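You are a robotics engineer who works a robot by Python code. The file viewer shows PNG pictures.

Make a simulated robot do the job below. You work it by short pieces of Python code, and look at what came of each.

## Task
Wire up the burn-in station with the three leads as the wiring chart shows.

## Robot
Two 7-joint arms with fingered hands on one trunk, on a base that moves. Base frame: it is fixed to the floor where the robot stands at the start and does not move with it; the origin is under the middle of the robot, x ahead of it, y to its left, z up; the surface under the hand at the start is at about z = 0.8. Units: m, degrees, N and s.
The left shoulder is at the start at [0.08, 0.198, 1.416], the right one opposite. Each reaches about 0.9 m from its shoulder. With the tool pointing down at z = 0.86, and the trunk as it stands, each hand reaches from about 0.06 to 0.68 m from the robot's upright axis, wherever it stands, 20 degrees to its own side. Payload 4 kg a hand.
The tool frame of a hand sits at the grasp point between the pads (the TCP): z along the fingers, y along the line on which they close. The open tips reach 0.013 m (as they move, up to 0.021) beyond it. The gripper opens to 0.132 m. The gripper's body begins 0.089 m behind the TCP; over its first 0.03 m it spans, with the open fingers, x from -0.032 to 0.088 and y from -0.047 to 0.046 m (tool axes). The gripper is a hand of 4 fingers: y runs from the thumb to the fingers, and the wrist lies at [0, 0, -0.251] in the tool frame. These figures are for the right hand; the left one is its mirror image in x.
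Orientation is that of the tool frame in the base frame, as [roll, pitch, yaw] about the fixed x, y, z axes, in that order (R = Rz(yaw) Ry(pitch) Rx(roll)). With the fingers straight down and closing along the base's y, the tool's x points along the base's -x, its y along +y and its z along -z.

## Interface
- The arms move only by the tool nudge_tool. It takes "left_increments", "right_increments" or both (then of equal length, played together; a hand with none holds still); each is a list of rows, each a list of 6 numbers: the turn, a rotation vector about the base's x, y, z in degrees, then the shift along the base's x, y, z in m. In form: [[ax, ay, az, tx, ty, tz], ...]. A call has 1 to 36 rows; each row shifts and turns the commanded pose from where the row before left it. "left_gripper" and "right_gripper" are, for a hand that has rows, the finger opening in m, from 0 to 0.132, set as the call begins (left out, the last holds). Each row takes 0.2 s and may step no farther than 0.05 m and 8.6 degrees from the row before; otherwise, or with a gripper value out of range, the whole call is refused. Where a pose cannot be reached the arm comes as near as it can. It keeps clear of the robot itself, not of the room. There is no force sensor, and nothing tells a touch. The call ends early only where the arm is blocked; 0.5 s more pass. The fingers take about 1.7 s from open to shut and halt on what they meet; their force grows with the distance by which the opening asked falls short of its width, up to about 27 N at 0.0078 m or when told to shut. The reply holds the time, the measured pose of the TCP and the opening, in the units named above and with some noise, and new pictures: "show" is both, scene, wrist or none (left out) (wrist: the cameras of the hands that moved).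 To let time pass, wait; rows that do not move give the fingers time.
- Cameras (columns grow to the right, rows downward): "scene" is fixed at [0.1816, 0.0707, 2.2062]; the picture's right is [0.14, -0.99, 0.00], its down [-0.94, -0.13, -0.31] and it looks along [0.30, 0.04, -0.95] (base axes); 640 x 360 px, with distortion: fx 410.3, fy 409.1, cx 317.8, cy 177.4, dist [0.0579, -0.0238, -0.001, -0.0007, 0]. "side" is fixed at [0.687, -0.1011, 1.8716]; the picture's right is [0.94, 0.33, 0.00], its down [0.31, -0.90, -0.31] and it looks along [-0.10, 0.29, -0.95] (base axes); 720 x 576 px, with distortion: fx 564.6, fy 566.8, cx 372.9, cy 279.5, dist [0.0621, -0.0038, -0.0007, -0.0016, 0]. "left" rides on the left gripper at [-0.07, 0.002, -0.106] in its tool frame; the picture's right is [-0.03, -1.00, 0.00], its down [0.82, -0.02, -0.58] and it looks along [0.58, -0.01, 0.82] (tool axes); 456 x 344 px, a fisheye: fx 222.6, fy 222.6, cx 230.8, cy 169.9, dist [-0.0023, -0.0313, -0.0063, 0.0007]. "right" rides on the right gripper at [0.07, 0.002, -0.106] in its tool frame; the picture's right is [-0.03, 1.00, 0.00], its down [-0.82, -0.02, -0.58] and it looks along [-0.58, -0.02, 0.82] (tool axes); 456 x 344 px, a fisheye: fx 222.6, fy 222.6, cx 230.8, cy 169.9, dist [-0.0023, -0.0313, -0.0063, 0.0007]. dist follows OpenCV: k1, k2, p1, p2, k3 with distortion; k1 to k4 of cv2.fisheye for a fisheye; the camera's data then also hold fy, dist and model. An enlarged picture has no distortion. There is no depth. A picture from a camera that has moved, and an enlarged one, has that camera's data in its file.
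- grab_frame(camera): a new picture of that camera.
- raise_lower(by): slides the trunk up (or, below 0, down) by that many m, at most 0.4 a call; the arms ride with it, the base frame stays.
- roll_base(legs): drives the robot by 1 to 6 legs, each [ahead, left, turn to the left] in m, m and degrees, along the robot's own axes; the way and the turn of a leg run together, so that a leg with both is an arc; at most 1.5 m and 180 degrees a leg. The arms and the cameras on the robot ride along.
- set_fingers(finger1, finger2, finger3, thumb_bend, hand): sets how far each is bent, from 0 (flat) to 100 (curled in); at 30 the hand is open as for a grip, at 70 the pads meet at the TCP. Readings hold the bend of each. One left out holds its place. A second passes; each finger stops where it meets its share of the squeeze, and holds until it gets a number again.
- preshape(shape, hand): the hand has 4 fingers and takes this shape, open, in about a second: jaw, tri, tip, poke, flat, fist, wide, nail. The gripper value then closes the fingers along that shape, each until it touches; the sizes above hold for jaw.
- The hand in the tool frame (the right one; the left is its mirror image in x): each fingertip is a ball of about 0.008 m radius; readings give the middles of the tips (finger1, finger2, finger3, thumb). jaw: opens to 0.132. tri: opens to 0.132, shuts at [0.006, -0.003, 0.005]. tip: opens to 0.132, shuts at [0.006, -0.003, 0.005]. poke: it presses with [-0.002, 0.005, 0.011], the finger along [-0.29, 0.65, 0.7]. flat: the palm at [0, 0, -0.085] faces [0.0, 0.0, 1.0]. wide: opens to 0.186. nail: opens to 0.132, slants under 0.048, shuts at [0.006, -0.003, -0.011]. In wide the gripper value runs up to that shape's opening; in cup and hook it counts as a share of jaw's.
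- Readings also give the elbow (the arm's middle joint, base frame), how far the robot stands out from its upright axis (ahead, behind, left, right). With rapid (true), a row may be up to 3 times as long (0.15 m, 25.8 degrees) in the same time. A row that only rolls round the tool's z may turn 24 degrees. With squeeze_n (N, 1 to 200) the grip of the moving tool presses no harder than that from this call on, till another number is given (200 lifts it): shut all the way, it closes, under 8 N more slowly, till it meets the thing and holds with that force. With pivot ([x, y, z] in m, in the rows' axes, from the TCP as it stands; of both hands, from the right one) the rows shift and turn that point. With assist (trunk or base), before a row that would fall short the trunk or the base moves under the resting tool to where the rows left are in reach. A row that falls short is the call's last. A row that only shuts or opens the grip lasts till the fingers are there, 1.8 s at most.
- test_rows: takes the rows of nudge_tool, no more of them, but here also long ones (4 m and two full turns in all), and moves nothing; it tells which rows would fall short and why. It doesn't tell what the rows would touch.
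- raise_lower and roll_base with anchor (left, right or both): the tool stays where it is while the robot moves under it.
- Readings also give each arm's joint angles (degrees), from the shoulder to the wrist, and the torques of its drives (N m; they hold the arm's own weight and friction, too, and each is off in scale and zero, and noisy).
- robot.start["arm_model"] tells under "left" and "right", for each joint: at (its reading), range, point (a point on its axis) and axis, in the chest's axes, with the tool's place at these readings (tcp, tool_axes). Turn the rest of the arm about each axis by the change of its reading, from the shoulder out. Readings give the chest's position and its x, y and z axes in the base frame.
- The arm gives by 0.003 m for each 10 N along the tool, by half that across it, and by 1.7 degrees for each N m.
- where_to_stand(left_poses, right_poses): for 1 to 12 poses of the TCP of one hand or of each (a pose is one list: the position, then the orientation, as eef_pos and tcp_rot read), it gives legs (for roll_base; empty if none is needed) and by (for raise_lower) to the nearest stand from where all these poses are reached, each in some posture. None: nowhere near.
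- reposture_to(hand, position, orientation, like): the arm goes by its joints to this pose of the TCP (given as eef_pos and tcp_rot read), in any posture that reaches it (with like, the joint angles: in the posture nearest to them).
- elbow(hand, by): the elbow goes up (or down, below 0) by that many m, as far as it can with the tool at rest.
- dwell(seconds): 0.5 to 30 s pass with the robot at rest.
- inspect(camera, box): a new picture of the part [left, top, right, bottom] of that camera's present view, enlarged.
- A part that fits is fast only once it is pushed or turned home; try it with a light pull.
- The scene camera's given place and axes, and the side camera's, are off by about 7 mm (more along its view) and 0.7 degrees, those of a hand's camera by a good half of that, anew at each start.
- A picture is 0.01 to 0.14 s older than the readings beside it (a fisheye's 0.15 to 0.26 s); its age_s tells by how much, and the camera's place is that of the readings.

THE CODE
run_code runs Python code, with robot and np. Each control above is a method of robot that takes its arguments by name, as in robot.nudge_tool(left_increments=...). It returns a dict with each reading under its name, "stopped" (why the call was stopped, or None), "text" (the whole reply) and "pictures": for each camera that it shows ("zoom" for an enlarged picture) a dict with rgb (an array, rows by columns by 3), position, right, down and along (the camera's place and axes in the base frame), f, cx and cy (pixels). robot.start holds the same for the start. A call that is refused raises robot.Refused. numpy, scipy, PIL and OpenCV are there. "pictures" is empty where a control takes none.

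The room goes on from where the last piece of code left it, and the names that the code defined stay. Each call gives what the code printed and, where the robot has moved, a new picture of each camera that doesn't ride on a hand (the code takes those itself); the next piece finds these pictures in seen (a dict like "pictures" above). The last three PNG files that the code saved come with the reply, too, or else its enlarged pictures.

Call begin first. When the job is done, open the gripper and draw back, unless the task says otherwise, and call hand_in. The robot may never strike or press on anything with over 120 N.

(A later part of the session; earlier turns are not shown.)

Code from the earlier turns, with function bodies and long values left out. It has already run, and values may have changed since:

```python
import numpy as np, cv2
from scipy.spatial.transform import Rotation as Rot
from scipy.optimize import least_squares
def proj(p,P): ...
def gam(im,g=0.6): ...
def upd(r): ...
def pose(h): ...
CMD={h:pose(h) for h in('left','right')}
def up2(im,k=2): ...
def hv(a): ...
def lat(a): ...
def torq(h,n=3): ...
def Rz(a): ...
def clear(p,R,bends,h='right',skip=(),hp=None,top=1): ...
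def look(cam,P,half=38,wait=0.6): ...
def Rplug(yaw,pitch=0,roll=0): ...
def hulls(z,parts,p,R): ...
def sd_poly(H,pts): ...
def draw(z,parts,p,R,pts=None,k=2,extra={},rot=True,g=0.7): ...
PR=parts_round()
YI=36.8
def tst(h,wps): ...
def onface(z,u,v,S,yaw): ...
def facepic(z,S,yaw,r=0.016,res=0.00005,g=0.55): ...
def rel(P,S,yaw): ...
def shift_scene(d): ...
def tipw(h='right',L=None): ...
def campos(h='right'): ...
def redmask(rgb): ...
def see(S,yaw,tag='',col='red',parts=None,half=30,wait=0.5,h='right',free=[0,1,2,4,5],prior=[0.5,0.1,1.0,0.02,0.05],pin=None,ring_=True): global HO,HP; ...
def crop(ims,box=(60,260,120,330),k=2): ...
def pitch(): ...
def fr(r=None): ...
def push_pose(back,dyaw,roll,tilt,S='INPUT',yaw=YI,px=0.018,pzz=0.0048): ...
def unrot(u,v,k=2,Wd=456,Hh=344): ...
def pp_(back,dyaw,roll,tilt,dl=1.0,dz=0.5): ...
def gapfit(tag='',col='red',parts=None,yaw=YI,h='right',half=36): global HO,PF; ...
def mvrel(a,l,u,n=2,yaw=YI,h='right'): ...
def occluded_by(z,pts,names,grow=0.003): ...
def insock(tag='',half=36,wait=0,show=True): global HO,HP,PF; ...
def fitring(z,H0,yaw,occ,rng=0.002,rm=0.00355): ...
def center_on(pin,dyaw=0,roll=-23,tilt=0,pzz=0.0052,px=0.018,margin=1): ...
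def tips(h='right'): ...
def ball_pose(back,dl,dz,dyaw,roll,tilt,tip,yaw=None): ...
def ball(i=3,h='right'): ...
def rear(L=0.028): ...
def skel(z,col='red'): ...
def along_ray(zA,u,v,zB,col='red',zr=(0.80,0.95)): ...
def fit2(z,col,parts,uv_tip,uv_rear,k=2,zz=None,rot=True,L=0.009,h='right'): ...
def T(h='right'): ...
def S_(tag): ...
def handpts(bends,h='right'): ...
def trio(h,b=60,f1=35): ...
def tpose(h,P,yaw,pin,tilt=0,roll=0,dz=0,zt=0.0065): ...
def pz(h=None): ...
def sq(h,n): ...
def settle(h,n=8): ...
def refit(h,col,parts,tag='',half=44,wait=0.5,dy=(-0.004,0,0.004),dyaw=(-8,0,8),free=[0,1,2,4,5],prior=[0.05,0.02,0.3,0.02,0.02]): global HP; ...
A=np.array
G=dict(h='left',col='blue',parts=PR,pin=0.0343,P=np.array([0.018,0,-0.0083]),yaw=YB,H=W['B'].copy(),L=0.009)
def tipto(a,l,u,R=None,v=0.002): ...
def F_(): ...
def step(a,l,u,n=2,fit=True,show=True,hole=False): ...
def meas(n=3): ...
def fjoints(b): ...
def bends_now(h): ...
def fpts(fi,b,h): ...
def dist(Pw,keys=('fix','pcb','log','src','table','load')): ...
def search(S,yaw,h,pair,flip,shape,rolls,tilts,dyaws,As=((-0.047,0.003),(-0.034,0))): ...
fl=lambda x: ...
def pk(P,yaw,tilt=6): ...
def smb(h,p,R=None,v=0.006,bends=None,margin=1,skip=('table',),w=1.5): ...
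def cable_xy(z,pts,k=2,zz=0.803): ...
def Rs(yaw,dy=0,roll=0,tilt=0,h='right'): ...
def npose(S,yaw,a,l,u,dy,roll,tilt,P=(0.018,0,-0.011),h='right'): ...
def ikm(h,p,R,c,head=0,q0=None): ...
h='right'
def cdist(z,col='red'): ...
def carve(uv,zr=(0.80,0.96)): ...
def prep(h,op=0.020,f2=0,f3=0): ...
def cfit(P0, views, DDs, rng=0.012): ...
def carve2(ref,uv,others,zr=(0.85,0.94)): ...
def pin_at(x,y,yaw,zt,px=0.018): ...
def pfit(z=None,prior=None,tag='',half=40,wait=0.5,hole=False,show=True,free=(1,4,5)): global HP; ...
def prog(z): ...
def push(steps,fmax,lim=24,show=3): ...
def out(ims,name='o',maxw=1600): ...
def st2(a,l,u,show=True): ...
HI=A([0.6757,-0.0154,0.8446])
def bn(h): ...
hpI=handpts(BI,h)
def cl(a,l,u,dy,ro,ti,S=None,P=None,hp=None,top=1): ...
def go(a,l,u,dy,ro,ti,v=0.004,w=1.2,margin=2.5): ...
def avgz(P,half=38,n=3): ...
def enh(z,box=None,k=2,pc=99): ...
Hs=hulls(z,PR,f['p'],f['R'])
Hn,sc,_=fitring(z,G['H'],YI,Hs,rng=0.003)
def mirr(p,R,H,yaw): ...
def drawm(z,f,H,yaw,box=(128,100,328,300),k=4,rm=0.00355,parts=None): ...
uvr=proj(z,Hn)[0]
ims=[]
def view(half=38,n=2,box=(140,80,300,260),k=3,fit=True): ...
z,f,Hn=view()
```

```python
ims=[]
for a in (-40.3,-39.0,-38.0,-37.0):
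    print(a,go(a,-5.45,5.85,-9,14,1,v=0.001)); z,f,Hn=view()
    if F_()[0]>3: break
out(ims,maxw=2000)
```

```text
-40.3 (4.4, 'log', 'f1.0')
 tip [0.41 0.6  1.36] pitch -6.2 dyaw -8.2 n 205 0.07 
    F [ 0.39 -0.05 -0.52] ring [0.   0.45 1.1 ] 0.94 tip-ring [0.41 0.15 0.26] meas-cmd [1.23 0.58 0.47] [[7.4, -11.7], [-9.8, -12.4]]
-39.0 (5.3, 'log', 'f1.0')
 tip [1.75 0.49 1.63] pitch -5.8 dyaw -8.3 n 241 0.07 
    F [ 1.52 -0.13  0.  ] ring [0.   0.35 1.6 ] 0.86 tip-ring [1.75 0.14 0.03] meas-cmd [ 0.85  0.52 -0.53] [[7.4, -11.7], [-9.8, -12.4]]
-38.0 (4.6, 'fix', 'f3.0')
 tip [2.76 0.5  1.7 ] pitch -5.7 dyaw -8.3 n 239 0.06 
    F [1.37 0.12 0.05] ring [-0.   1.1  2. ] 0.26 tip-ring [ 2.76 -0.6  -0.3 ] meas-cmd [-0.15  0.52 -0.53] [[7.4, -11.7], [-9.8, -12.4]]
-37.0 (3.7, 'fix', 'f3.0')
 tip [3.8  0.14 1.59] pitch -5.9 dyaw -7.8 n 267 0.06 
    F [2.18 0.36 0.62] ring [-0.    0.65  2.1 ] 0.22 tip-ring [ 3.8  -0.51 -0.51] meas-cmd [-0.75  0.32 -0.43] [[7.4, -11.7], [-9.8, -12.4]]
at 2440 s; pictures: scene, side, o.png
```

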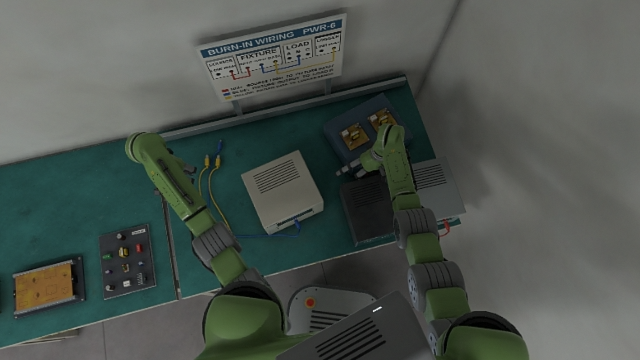

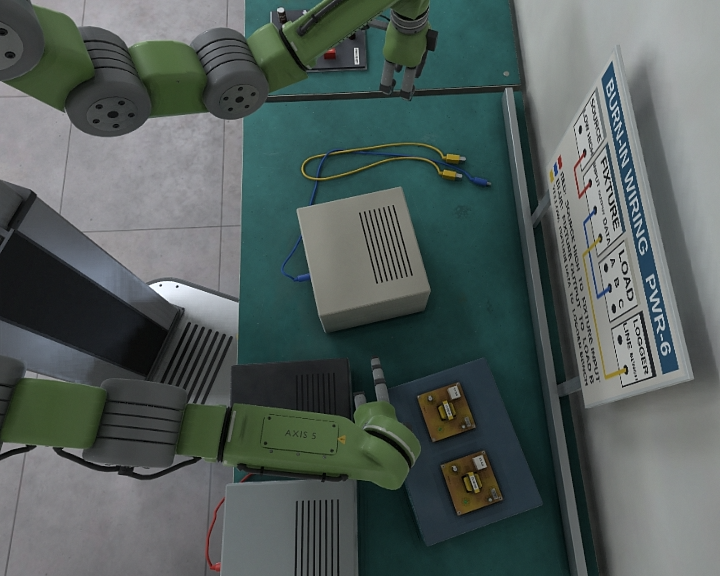

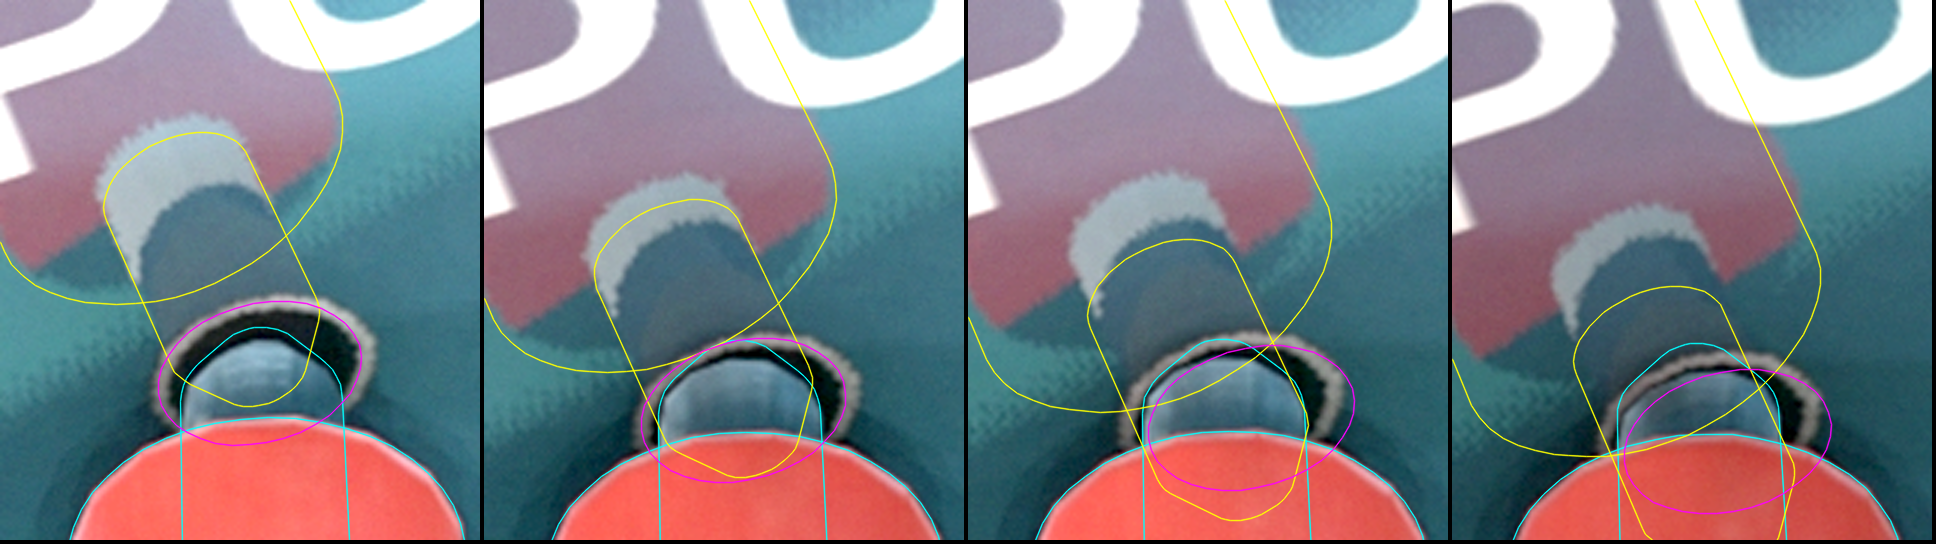

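```python
ims=[]
def view2(half=44,n=1,show=True,free=(1,4,5)):
    m=meas(2)[0]; z=avgz(tipw(G['h'],-0.005),half,n); z,f=pfit(z,show=False,free=free)
    print('    F',F_(),'meas-cmd',np.round(m-rel(CMD[G['h']][0],G['H'],G['yaw']),1),[t[1:] for t in T(G['h'])[::3]])
    if show: ims.append(draw(z,G['parts'],f['p'],f['R'],None,k=1,g=0.5))
    return z,f
for q in [(-36.3,-4.4,5.0,-9.5,14,2),(-36.0,-3.0,3.9,-10,13,3),(-35.8,-1.6,2.8,-10,13,4)]:
    print(q,go(*q,v=0.001,w=0.6)); z,f=view2()
    if F_()[0]>12 or F_()[0]<0.5: break
out(ims,maxw=2000)
```

```text
(-36.3, -4.4, 5.0, -9.5, 14, 2) (3.7, 'fix', 'f3.0')
 tip [4.61 0.93 1.52] pitch -4.8 dyaw -7.5 n 199 0.07 
    F [3.11 0.91 0.79] meas-cmd [ 0.   0.3 -1.1] [[7.4, -11.7], [-9.8, -12.4]]
(-36.0, -3.0, 3.9, -10, 13, 3) (4.6, 'fix', 'f3.0')
 tip [5.1  1.46 1.69] pitch -3.1 dyaw -6.3 n 117 0.10 
    F [ 2.7   0.61 -0.14] meas-cmd [-1.5 -1.1 -0.5] [[7.4, -11.7], [-9.8, -12.4]]
(-35.8, -1.6, 2.8, -10, 13, 4) (6.0, 'fix', 'f3.0')
 tip [ 4.85 -1.43  3.92] pitch 2.9 dyaw 5.5 n 82 0.15 
    F [3.29 1.04 0.16] meas-cmd [-1.7  1.3 -1.8] [[7.4, -11.7], [-9.8, -12.4]]
at 2450 s; pictures: scene, side, o.png
```

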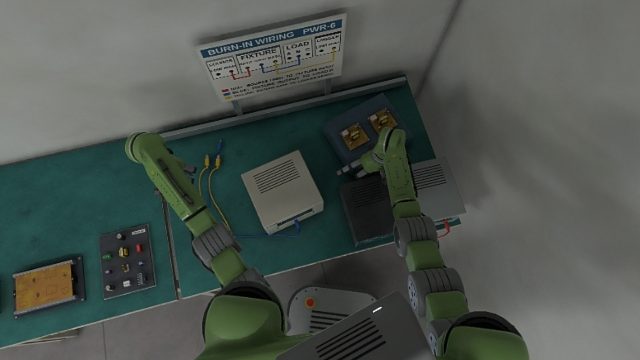

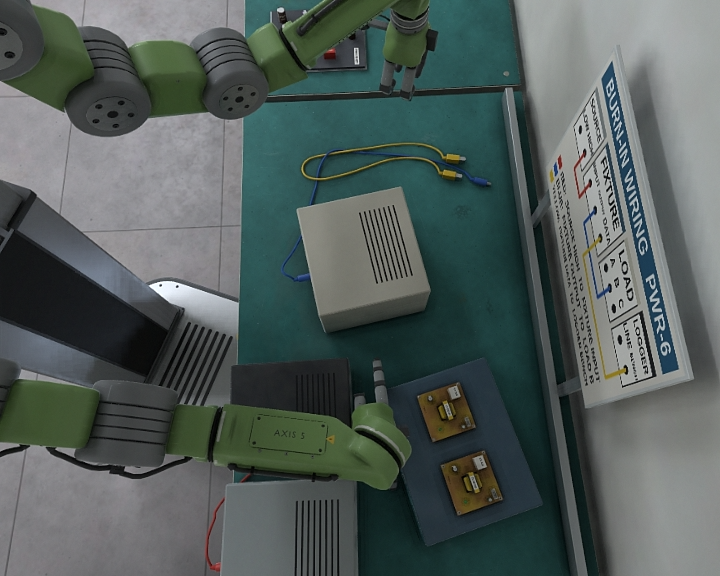

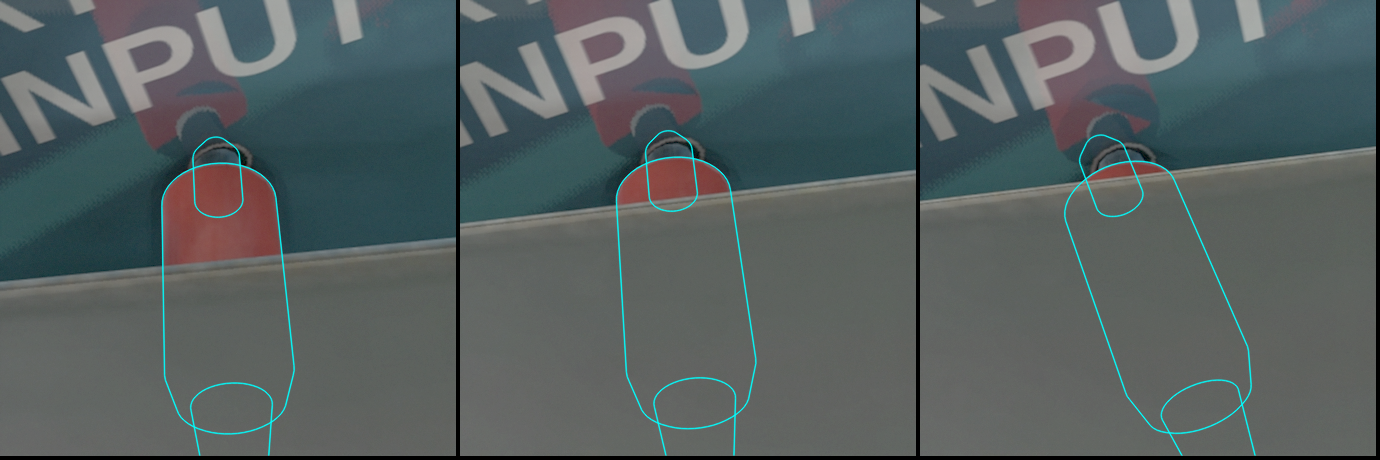

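```python
ims=[]
print([(ti,dy,cl(-32.4,0,0,dy,12,ti,S=G['H'])) for dy in (-10,-12) for ti in (4,6,8)])
def view3(half=44,show=True):
    m=meas(3)[0]; z=avgz(G['H']+hv(G['yaw'])*0.004,half,1); h=G['h']
    neck=m+rel(CMD[h][1]@G['P'],0,G['yaw'])
    c=clear(G['H']+(hv(G['yaw'])*m[0]+lat(G['yaw'])*m[1]+A([0,0,m[2]]))*0.001,CMD[h][1],None,h,(),hpI)
    print('    F',F_(),'neck meas',np.round(neck,1),c,[t[1:] for t in (T(h)[::3] if G['P'][0]>0 else T(h)[1:3])])
    if show:
        gap=max(0,-neck[0]*0.001-G['pin']); f=dict(p=G['H']-hv(G['yaw'])*gap,R=Rplug(G['yaw']))
        ims.append(drawm(z,f,G['H'],G['yaw'],(78,30,378,330),2))
    return z,neck
q=(-35.0,-0.3,1.6,-11,12,4.5); print(q,go(*q,v=0.001,w=0.6)); z,nk=view3()
out(ims,maxw=2000)
```

```text
[(4, -10, (3.0, 'fix', 'f3.0')), (6, -10, (5.3, 'fix', 'f3.0')), (8, -10, (7.5, 'fix', 'f3.0')), (4, -12, (5.4, 'fix', 'f3.0')), (6, -12, (7.6, 'fix', 'f3.0')), (8, -12, (9.9, 'fix', 'f3.0'))]
(-35.0, -0.3, 1.6, -11, 12, 4.5) (6.7, 'fix', 'f3.0')
    F [3.78 1.3  0.14] neck meas [-37.3  -0.6   1.4] (8.3, 'log', 'f1.0') [[7.9, -9.8], [-9.8, -12.4]]
at 2454 s; pictures: scene, side, o.png
```

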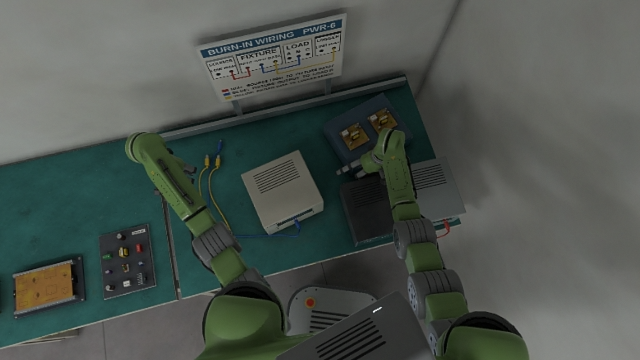

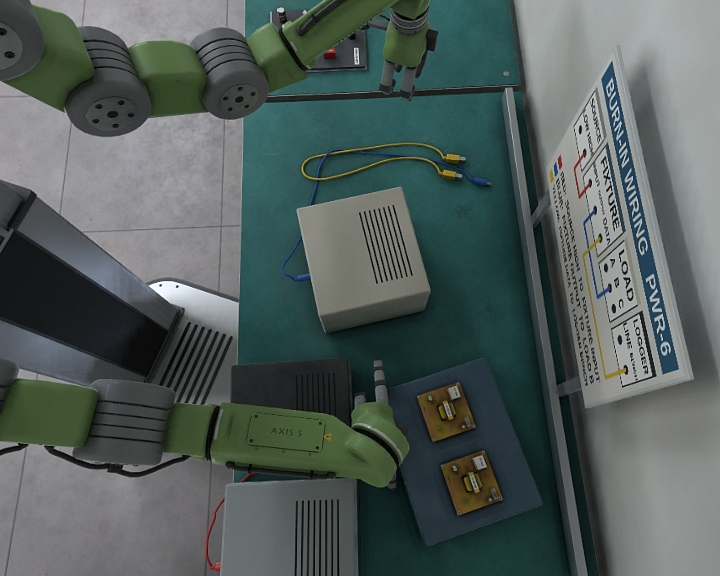

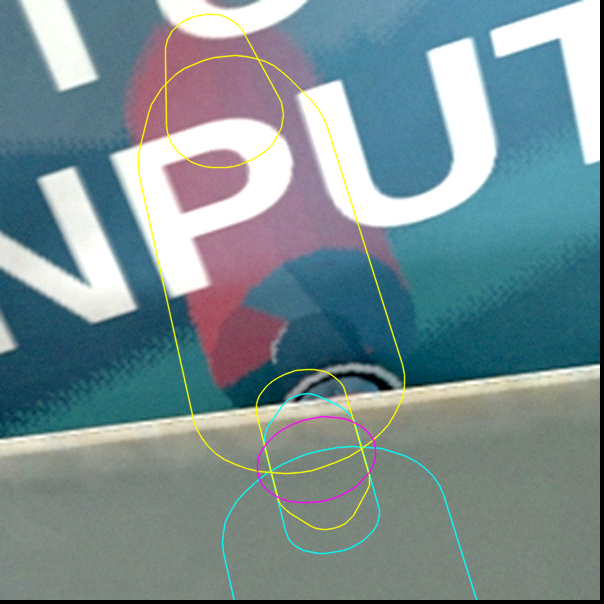

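```python
ims=[]
z=avgz(G['H']+hv(YI)*0.012+[0,0,0.004],44,4)
a=np.asarray(z['rgb']).astype(float)[::-1,::-1]
red=cv2.GaussianBlur((a[...,0]+3)/(a[...,1]+3),(0,0),0.8)
rimg=np.clip((red-0.6)/(1.3-0.6),0,1); rimg=(np.dstack([rimg]*3)*255).astype(np.uint8)
ims.append(up2(rimg[40:340,78:378],3)); ims.append(enh(z,(78,40,378,340),3,80))
zM=z
out(ims,maxw=2000)
```

```text
at 2455 s; pictures: scene, side, o.png
```

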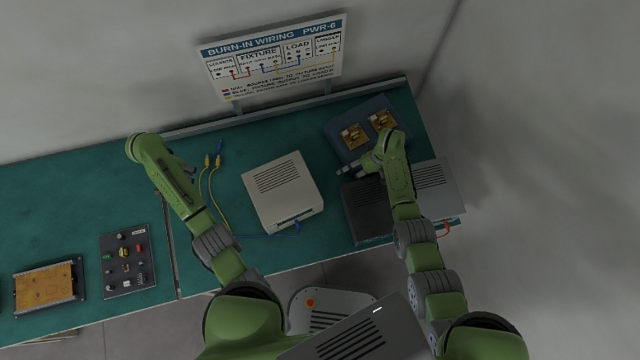

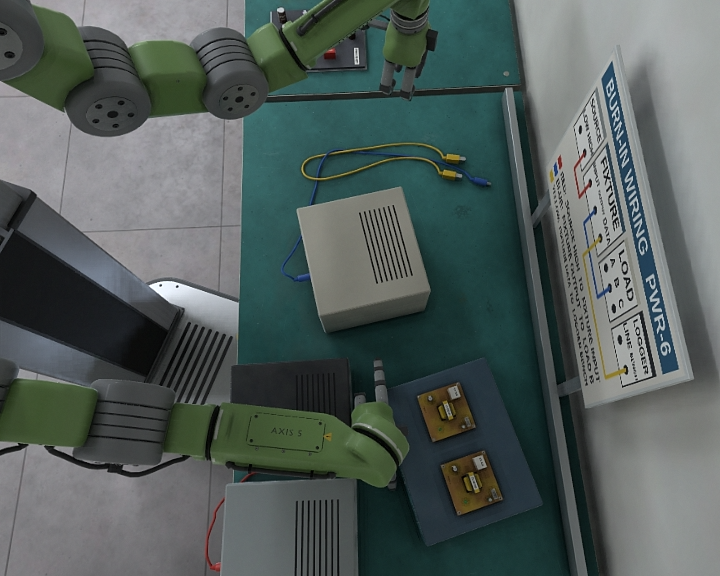

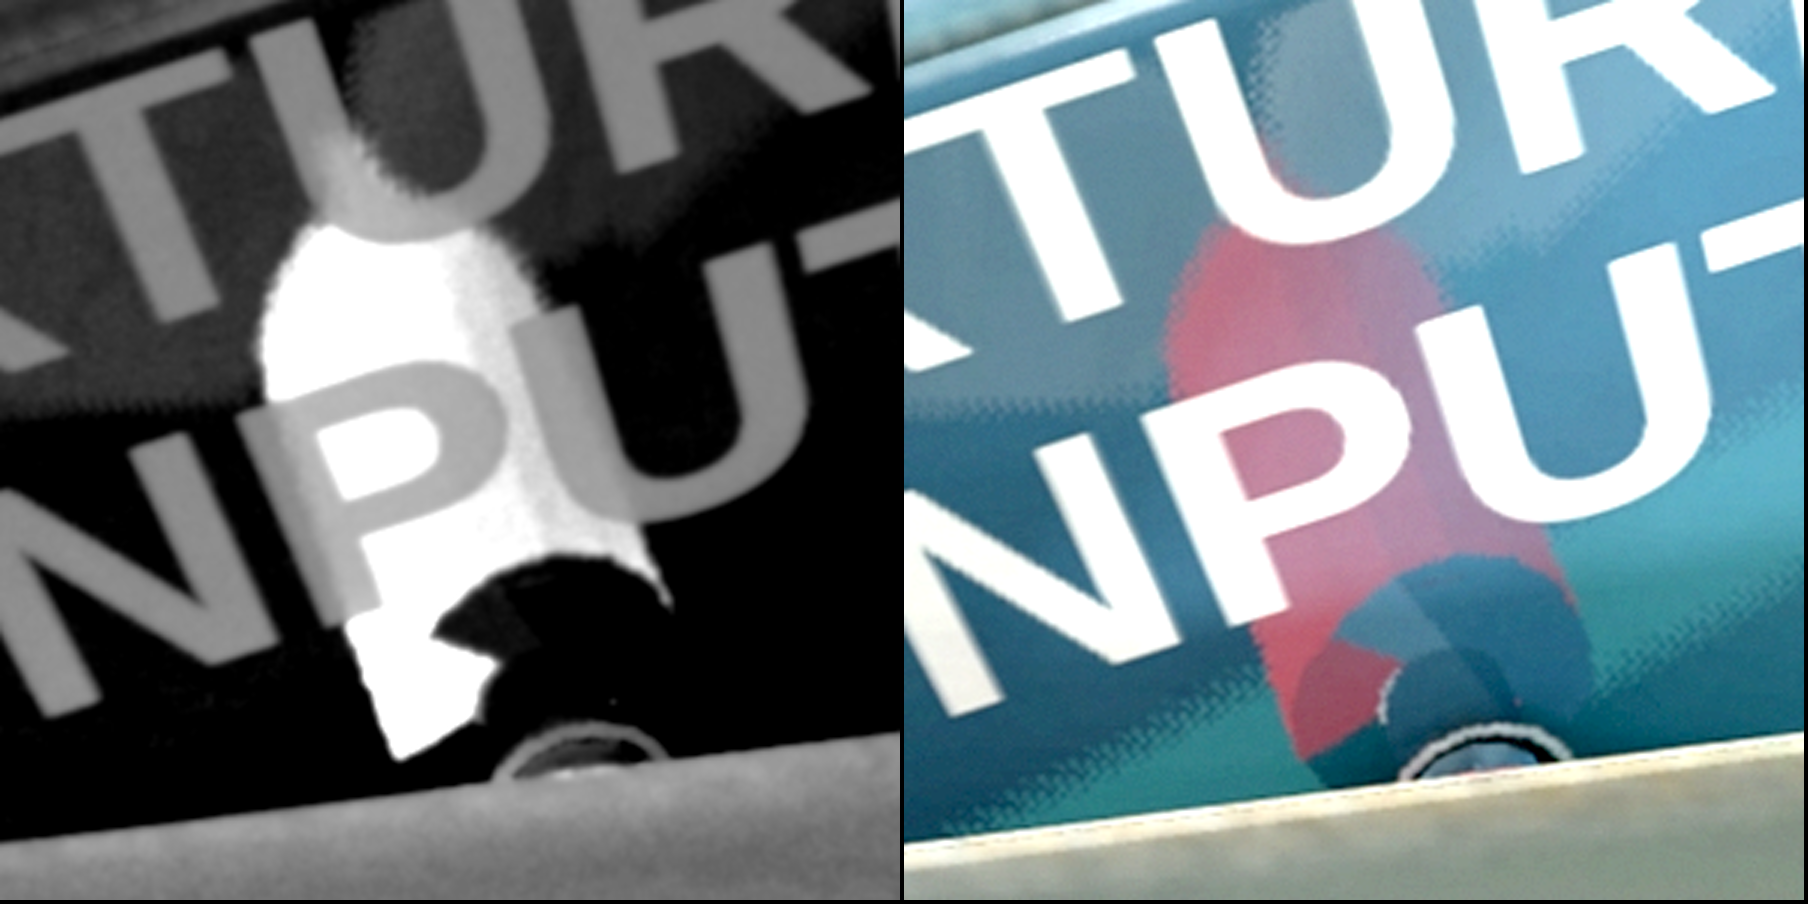

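```python
def uvs(pts,box=(78,40),k=3): return 455-((A(pts,float)+0.5)/k-0.5+A(box))
ringp=uvs([(503,770),(540,740),(590,725),(630,730),(660,752)])
bodyp=uvs([(260,350),(270,410),(345,630),(375,705),(395,755),(545,300),(640,535),(668,600),(275,275),(310,230),(500,240),(530,275)])
pinb=uvs([(482,715),(490,680)])
neckc=CMD[h][0]+CMD[h][1]@G['P']; an=np.radians(np.arange(0,360,5))
def mod(x):
    H=G['H']+(hv(YI)*x[0]+lat(YI)*x[1]+A([0,0,x[2]]))*0.001
    R=Rz(YI+x[3])@Rot.from_euler('y',-x[4],degrees=True).as_matrix(); p=H+hv(YI)*x[5]*0.001+A([0,0,x[6]*0.001])-R[:,0]*0.009
    return H,p,R
def res(x):
    H,p,R=mod(x); pm,Rm=mirr(p,R,H,YI)
    r1=sd_poly(cv2.convexHull(proj(zM,H+(np.cos(an)[:,None]*lat(YI)+np.sin(an)[:,None]*A([0,0,1.]))*0.00355).astype(np.float32))[:,0],ringp)
    Hs=hulls(zM,PR,pm,Rm); r2=sd_poly(Hs[0],bodyp); r3=sd_poly(Hs[2],pinb)
    return np.r_[r1,r2,r3,rel(p-R[:,0]*0.0324,neckc,YI)*0+(p-R[:,0]*0.0324-neckc)*1000*0.7,(x[5]-2.2)*1.5,x[6]*2]
s=least_squares(res,[3.5,1.5,0,0,0,2,0],diff_step=None,x_scale=1,jac='3-point'); print(np.round(s.x,2),np.round(s.fun,1))
def jac_(x):
    return np.array([(res(x+np.eye(7)[i]*0.05)-res(x-np.eye(7)[i]*0.05))/0.1 for i in range(7)]).T
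s=least_squares(res,[3.5,1.5,0,0,0,2,0],jac=jac_); print(np.round(s.x,2),np.round(s.fun,1))
H_,p_,R_=mod(s.x); ims=[drawm(zM,dict(p=p_,R=R_),H_,YI,(78,40,378,340),3)]; out(ims)
```

```text
[ 1.84  2.44  1.47 -3.79 -2.13  3.35 -0.42] [ 0.5 -0.2  0.1  0.  -0.2  0.8  1.4  1.3 -0.1 -0.5  1.3 -0.7 -0.7 -0.1 -0.8  0.9  0.3 -1.9  0.1 -0.6 -0.5  0.7  1.7 -0.8]
[ 1.85  2.44  1.46 -3.79 -2.13  3.35 -0.42] [ 0.5 -0.2  0.1  0.  -0.1  0.8  1.4  1.3 -0.1 -0.5  1.3 -0.7 -0.7 -0.1 -0.8  0.9  0.3 -1.9  0.1 -0.6 -0.5  0.7  1.7 -0.8]
at 2455 s; pictures: o.png
```

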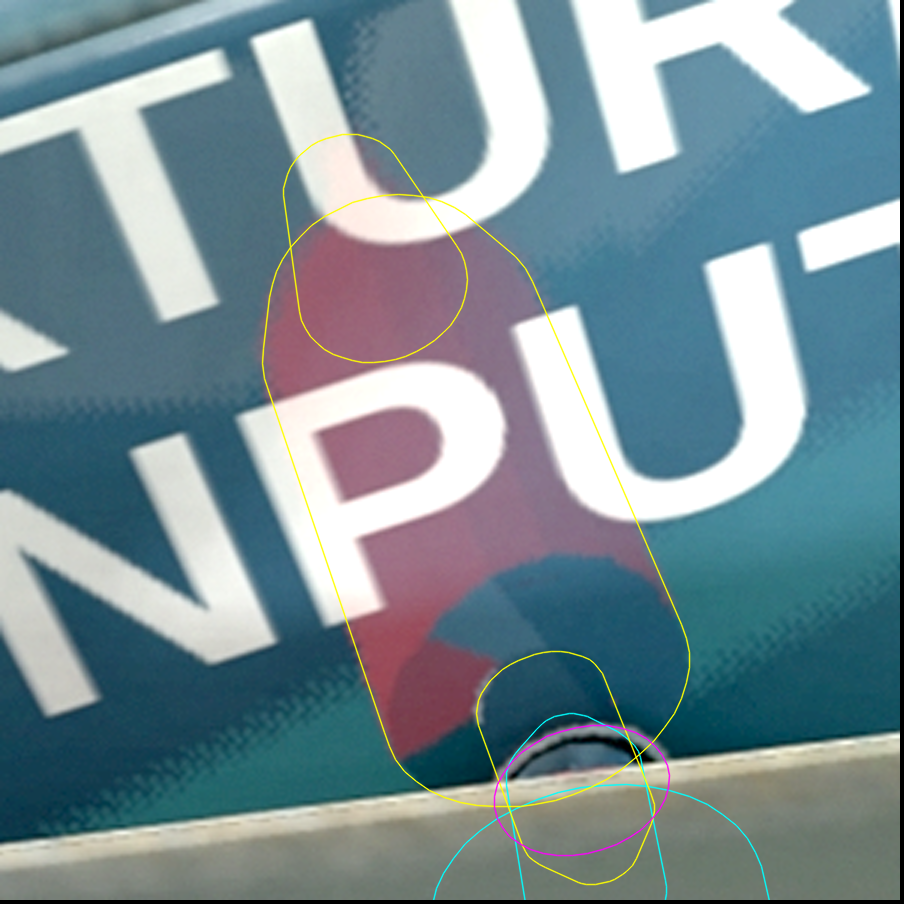

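```python
ims=[]
for q in [(-34.2,1.2,1.1,-11,12,4.5),(-33.2,2.4,0.8,-11,12,4.5),(-32,2.4,0.8,-11,12,4.5),(-30.8,2.4,0.8,-11,12,4.5)]:
    print(q); go(*q,v=0.001,w=0.6,margin=-20); z,nk=view3()
    if F_()[0]>20: break
out(ims,maxw=2500)
```

```text
(-34.2, 1.2, 1.1, -11, 12, 4.5)
    F [5.69 1.48 0.57] neck meas [-36.    1.4   0.2] (8.3, 'fix', 'f3.0') [[7.9, -9.8], [-9.8, -12.4]]
(-33.2, 2.4, 0.8, -11, 12, 4.5)
    F [7.02 0.92 1.04] neck meas [-36.9   0.7  -0.6] (9.0, 'log', 'f1.0') [[7.9, -9.8], [-8.6, -11.9]]
(-32, 2.4, 0.8, -11, 12, 4.5)
    F [7.19 1.08 1.46] neck meas [-36.7   0.9  -1.1] (8.9, 'fix', 'f3.0') [[7.9, -9.8], [-8.3, -13.5]]
(-30.8, 2.4, 0.8, -11, 12, 4.5)
    F [9.21 0.91 2.05] neck meas [-35.5   1.4  -1.1] (7.7, 'fix', 'f3.0') [[7.9, -9.8], [-8.3, -13.5]]
at 2468 s; pictures: scene, side
```

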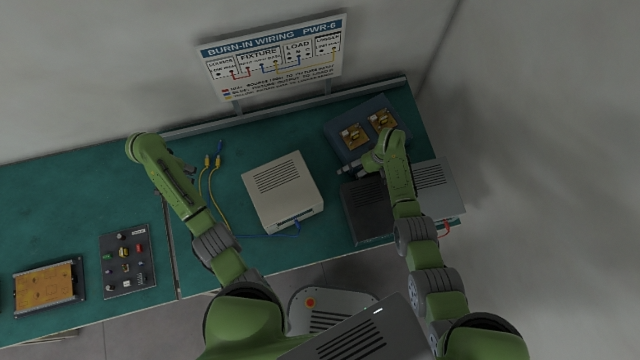

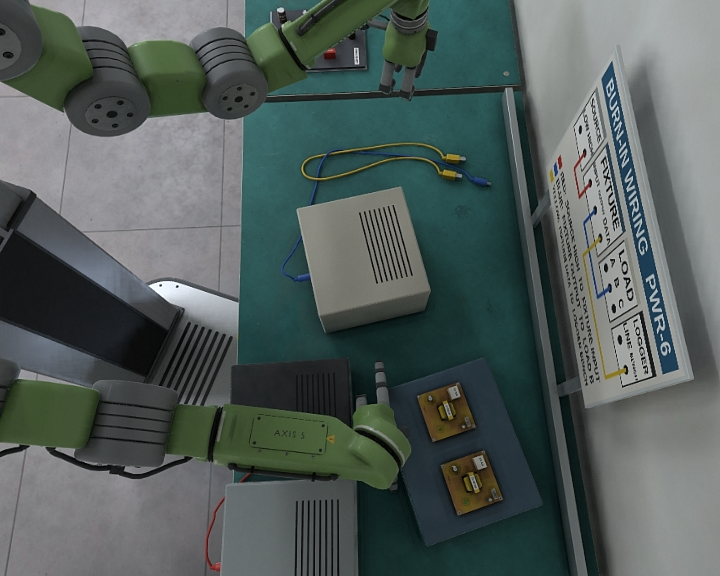

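```python
out(ims,name='p',maxw=1300)
```

```text
at 2468 s; pictures: p.png
```

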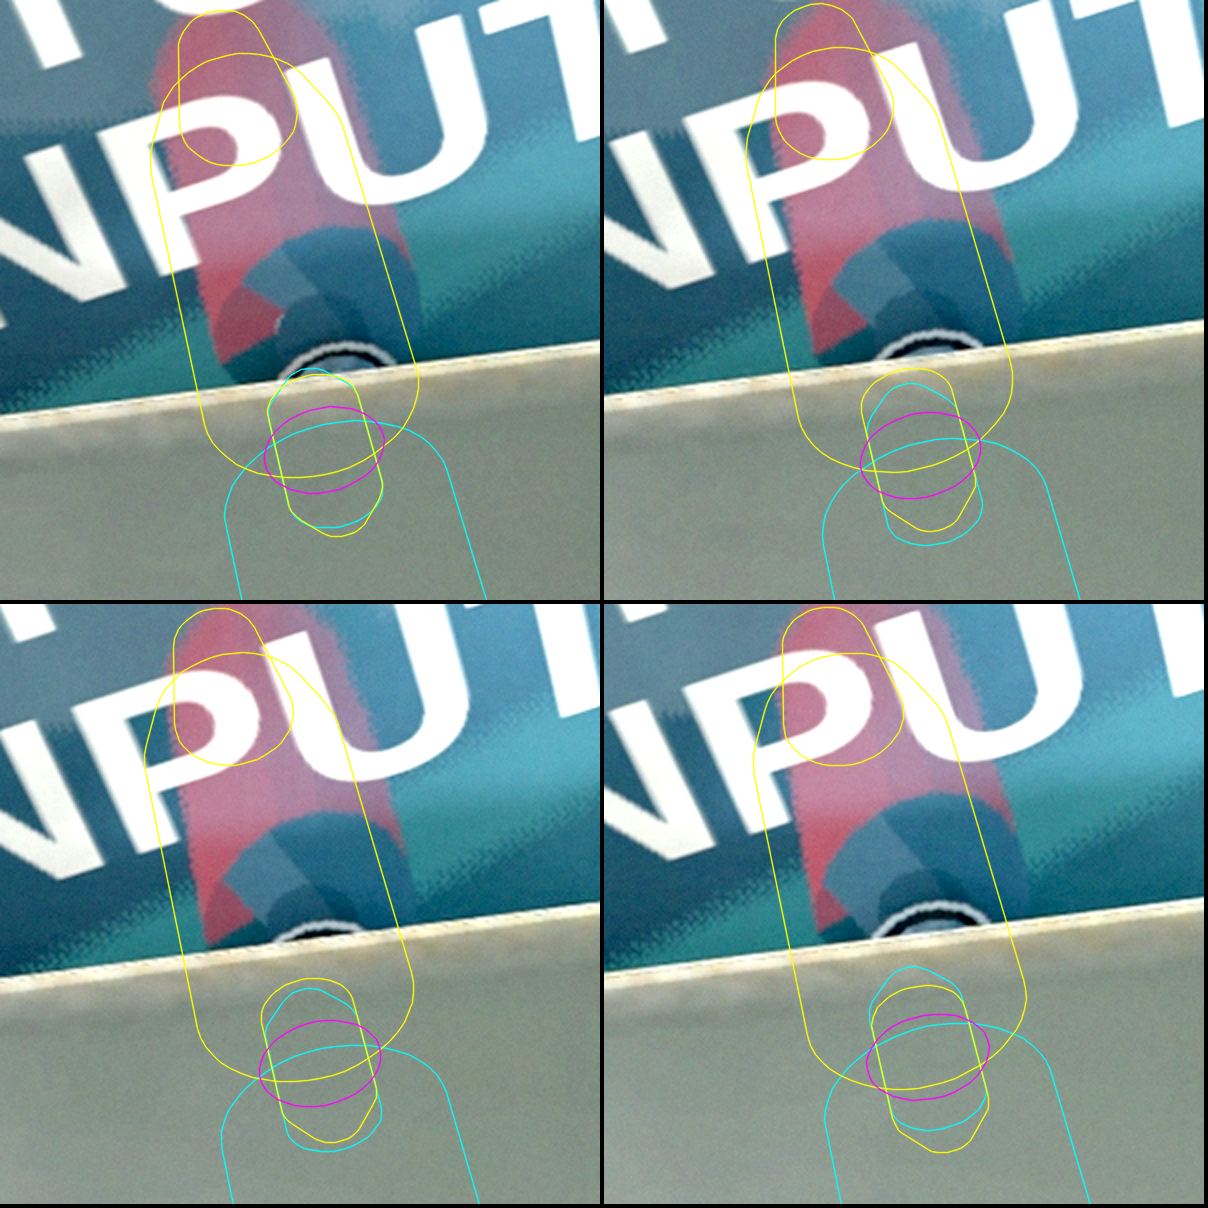

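```python
ims=[]
def pushto(n,da,fmax,lt,ut,gain=0.6,dmax=1.2,stop_a=None,tilt=0):
    global nk
    for i in range(n):
        a,l,u,dy,ro,ti=G['cur']
        dl=np.clip((lt-nk[1])*gain*0.6,-0.6,0.6); du=np.clip((ut-nk[2])*gain+0.3*da,-dmax,dmax)
        q=(round(a+da,2),round(l+dl,2),round(u+du,2),dy,ro,ti+tilt); print(q,end=''); go(*q,v=0.001,w=0.6,margin=-30); z,nk=view3()
        t=T(G['h']); t=t[::3] if G['P'][0]>0 else t[1:3]
        if F_()[0]>fmax or not 14.5<t[0][1]-t[1][1]<24 or (stop_a and nk[0]>stop_a): break
pushto(4,1.3,19,1.3,0.3)
out(ims,maxw=1300)
```

```text
(-29.5, np.float64(2.38), np.float64(2.0), -11, 12, 4.5)    F [9.56 1.03 2.14] neck meas [-35.8   0.6   0.7] (8.2, 'fix', 'f3.0') [[7.9, -9.8], [-8.3, -13.5]]
(-28.2, np.float64(2.65), np.float64(2.13), -11, 12, 4.5)    F [5.94 1.49 2.28] neck meas [-33.4   1.7   1.4] (6.0, 'fix', 'f3.0') [[7.9, -9.8], [-8.3, -13.5]]
(-26.9, np.float64(2.52), np.float64(1.84), -11, 12, 4.5)    F [8.79 1.07 1.92] neck meas [-30.8   0.6  -0.4] (3.1, 'fix', 'f3.0') [[7.9, -9.8], [-8.3, -13.5]]
(-25.6, np.float64(2.79), np.float64(2.63), -11, 12, 4.5)    F [10.14  1.66  2.33] neck meas [-30.8   0.7  -0.4] (3.1, 'fix', 'f3.0') [[7.9, -9.8], [-8.3, -13.5]]
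at 2481 s; pictures: scene, side, o.png
```

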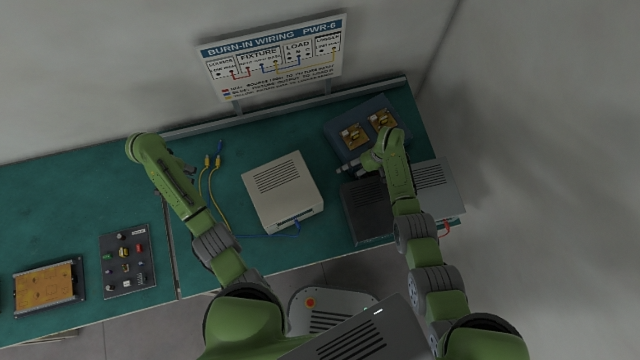

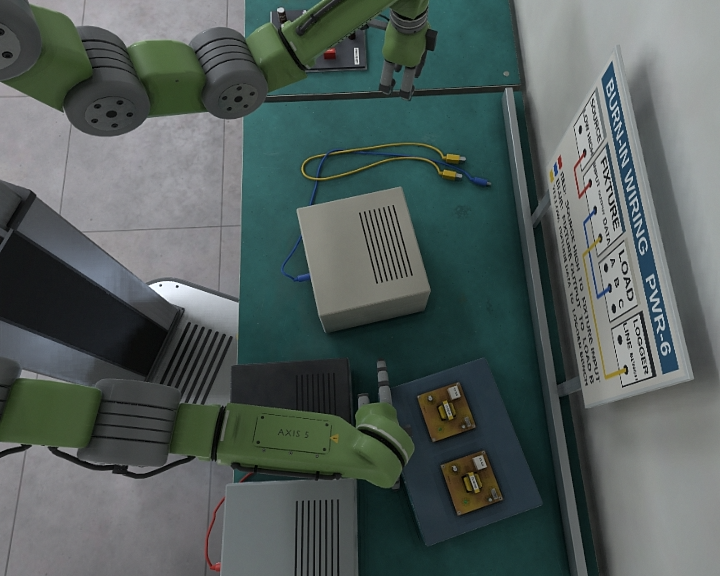

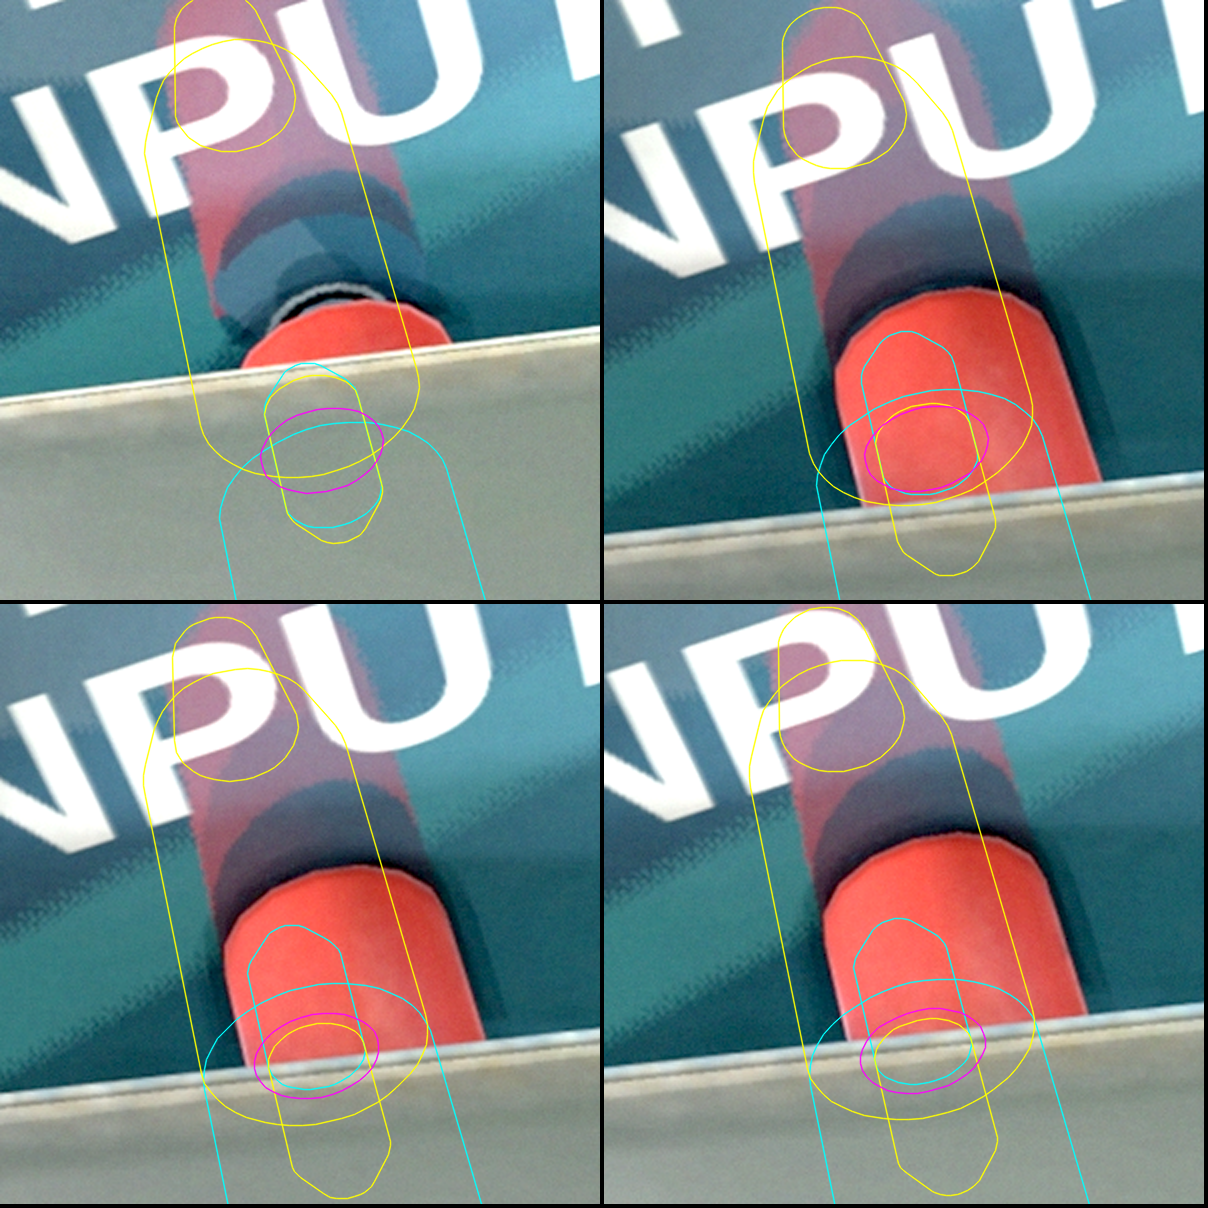

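```python
ims=[]
pushto(3,1.3,16,1.0,0.3)
ims=ims[-1:]
for q in [(-26,2.4,2.2,-11,12,4.5),(-30,1.8,1.0,-11,12,4.5),(-32,1.6,0.5,-11,12,4.5),(-33.5,1.6,0.3,-11,12,4.5),(-35,1.6,0.3,-11,12,4.5)]:
    print(q,end=''); go(*q,v=0.001,w=0.6,margin=-30); z,nk=view3()
    if F_()[0]<-3: break
ims=[ims[0]]+ims[-3:]
out(ims,maxw=1300)
```

```text
(-24.3, np.float64(2.91), np.float64(3.42), -11, 12, 4.5)    F [12.27  1.45  3.56] neck meas [-30.4   0.6  -0.3] (2.7, 'fix', 'f3.0') [[7.9, -9.8], [-8.3, -13.5]]
(-23.0, np.float64(3.07), np.float64(4.15), -11, 12, 4.5)    F [15.17  1.79  4.84] neck meas [-31.   -0.5   0.4] (3.4, 'fix', 'f3.0') [[8.9, -8.2], [-8.3, -13.5]]
(-21.7, np.float64(3.62), np.float64(4.46), -11, 12, 4.5)    F [15.29  2.51  6.36] neck meas [-31.1  -0.3   0.5] (3.6, 'fix', 'f3.0') [[8.9, -8.2], [-8.3, -13.5]]
(-26, 2.4, 2.2, -11, 12, 4.5)    F [10.95  1.73  0.98] neck meas [-31.1  -0.4  -0.1] (3.5, 'fix', 'f3.0') [[7.9, -9.8], [-8.3, -13.5]]
(-30, 1.8, 1.0, -11, 12, 4.5)    F [ 4.33  1.27 -0.67] neck meas [-31.3   0.7   2.1] (4.2, 'fix', 'f3.0') [[8.2, -8.8], [-8.3, -13.5]]
(-32, 1.6, 0.5, -11, 12, 4.5)    F [ 0.15  0.5  -1.53] neck meas [-32.1   1.2   1.3] (4.7, 'fix', 'f3.0') [[8.9, -9.1], [-8.3, -13.5]]
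(-33.5, 1.6, 0.3, -11, 12, 4.5)    F [ 0.01  0.56 -2.25] neck meas [-32.    1.3   1.3] (4.6, 'fix', 'f3.0') [[8.9, -9.1], [-7.8, -13.6]]
(-35, 1.6, 0.3, -11, 12, 4.5)    F [-0.53  0.08 -1.58] neck meas [-34.7   1.8   0.7] (7.1, 'fix', 'f3.0') [[7.6, -8.8], [-7.8, -13.6]]
at 2511 s; pictures: scene, side, o.png
```

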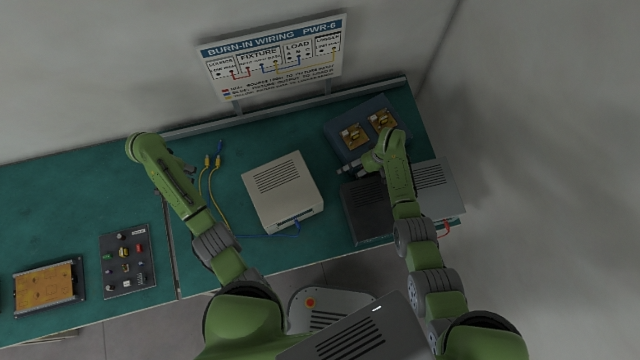

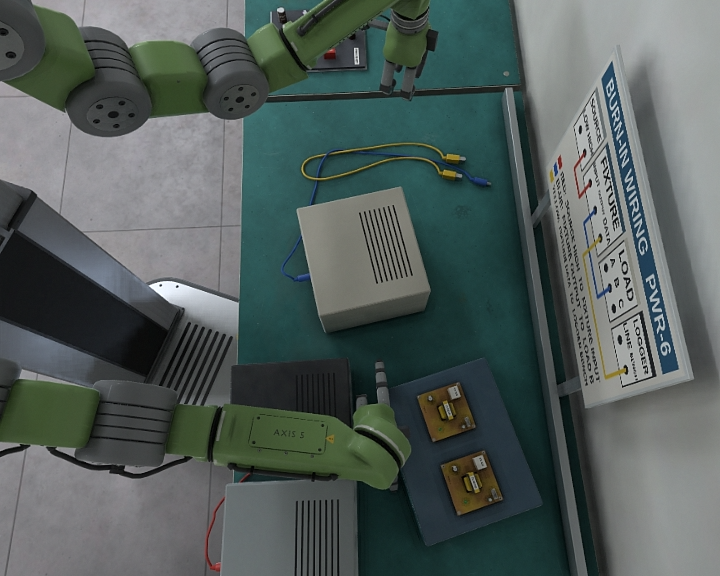

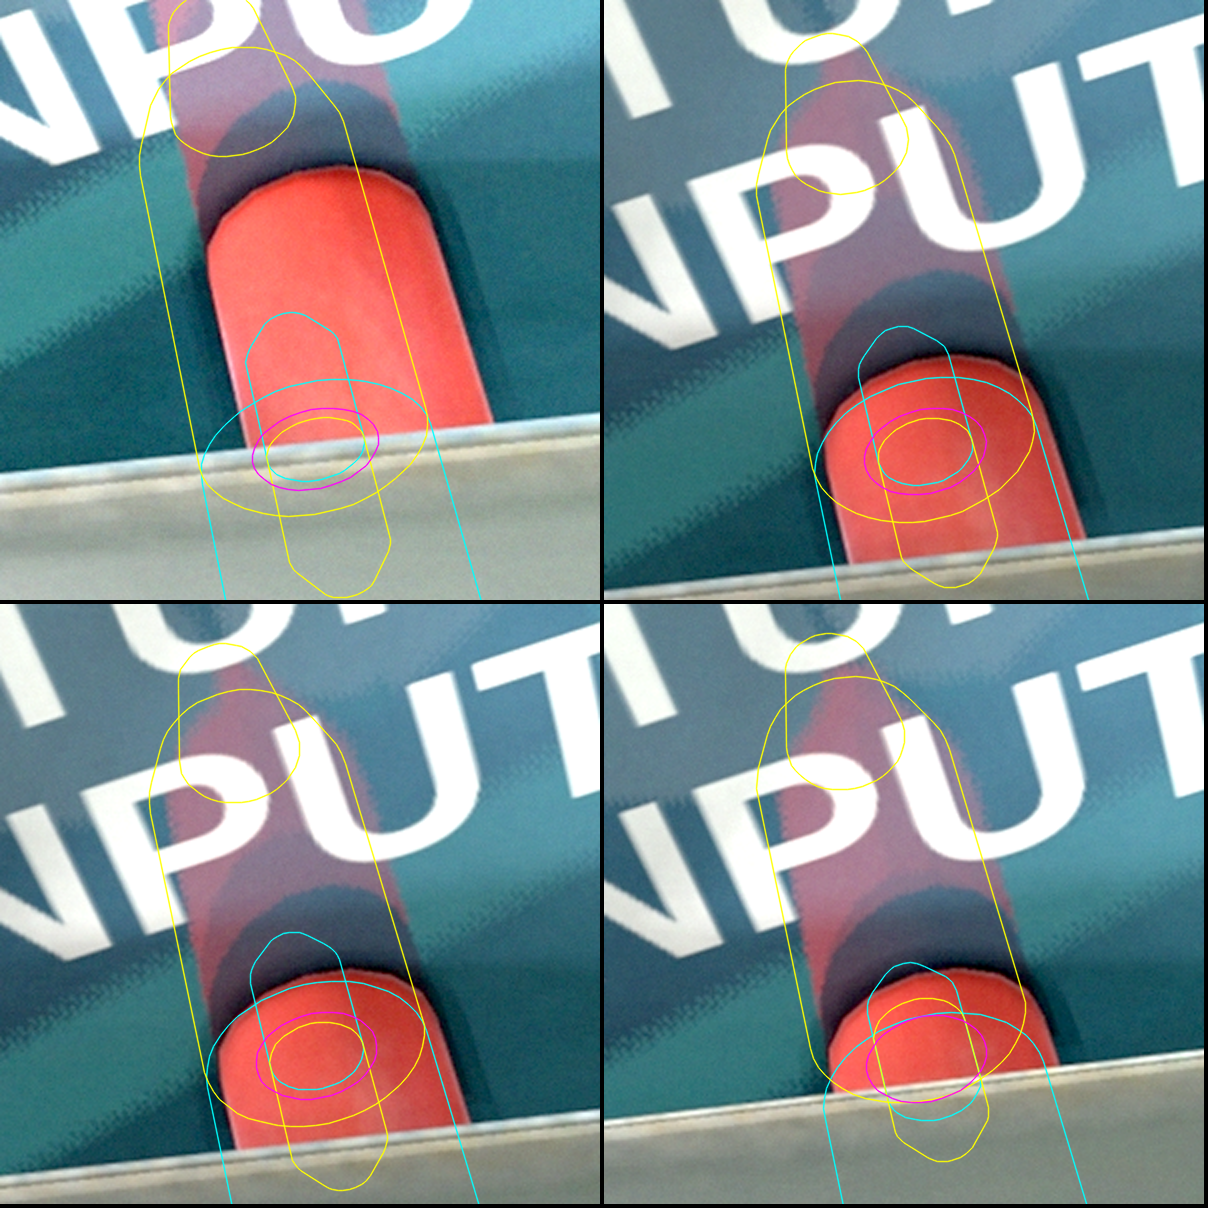

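```python
ims=[]
upd(robot.set_fingers(finger1=68,hand=h)); upd(robot.dwell(seconds=1)); print(T(h),bn(h),F_())
BI=[('n',max(0.008,T(h)[0][1]/1000)),0,0,('n',0.0098)]; hpI=handpts(BI,h)
print(go(-37,4.5,1,-11,12,3.5,v=0.001,margin=0),F_(),T(h))
print(go(-38,4.5,16,-11,12,2,v=0.002,margin=0)); upd(robot.dwell(seconds=0.5)); print(F_(),T(h))
z=avgz(G['H']-hv(YI)*0.012,50,1); ims.append(gam(z['rgb'],0.6)[::-1,::-1])
out(ims)
```

```text
[[18.4, 9.0, -4.4], [-17.9, 102.5, -13.0], [-18.1, -103.2, -14.1], [17.7, -7.8, -13.6]] [[73.0, 1.0, 0.0, 56.0]] [-0.09  0.47 -2.15]
(7.4, 'fix', 'f3.0') [ 0.11  0.42 -0.91] [[18.0, 11.2, 0.6], [-17.9, 102.5, -13.0], [-18.1, -103.2, -14.1], [17.7, -7.8, -13.6]]
(8.5, 'fix', 'f3.0')
[-0.19  0.28 -0.52] [[18.4, 11.4, 5.3], [-17.9, 102.5, -13.0], [-18.1, -103.2, -14.1], [17.7, -7.8, -13.6]]
at 2519 s; pictures: scene, side, o.png
```

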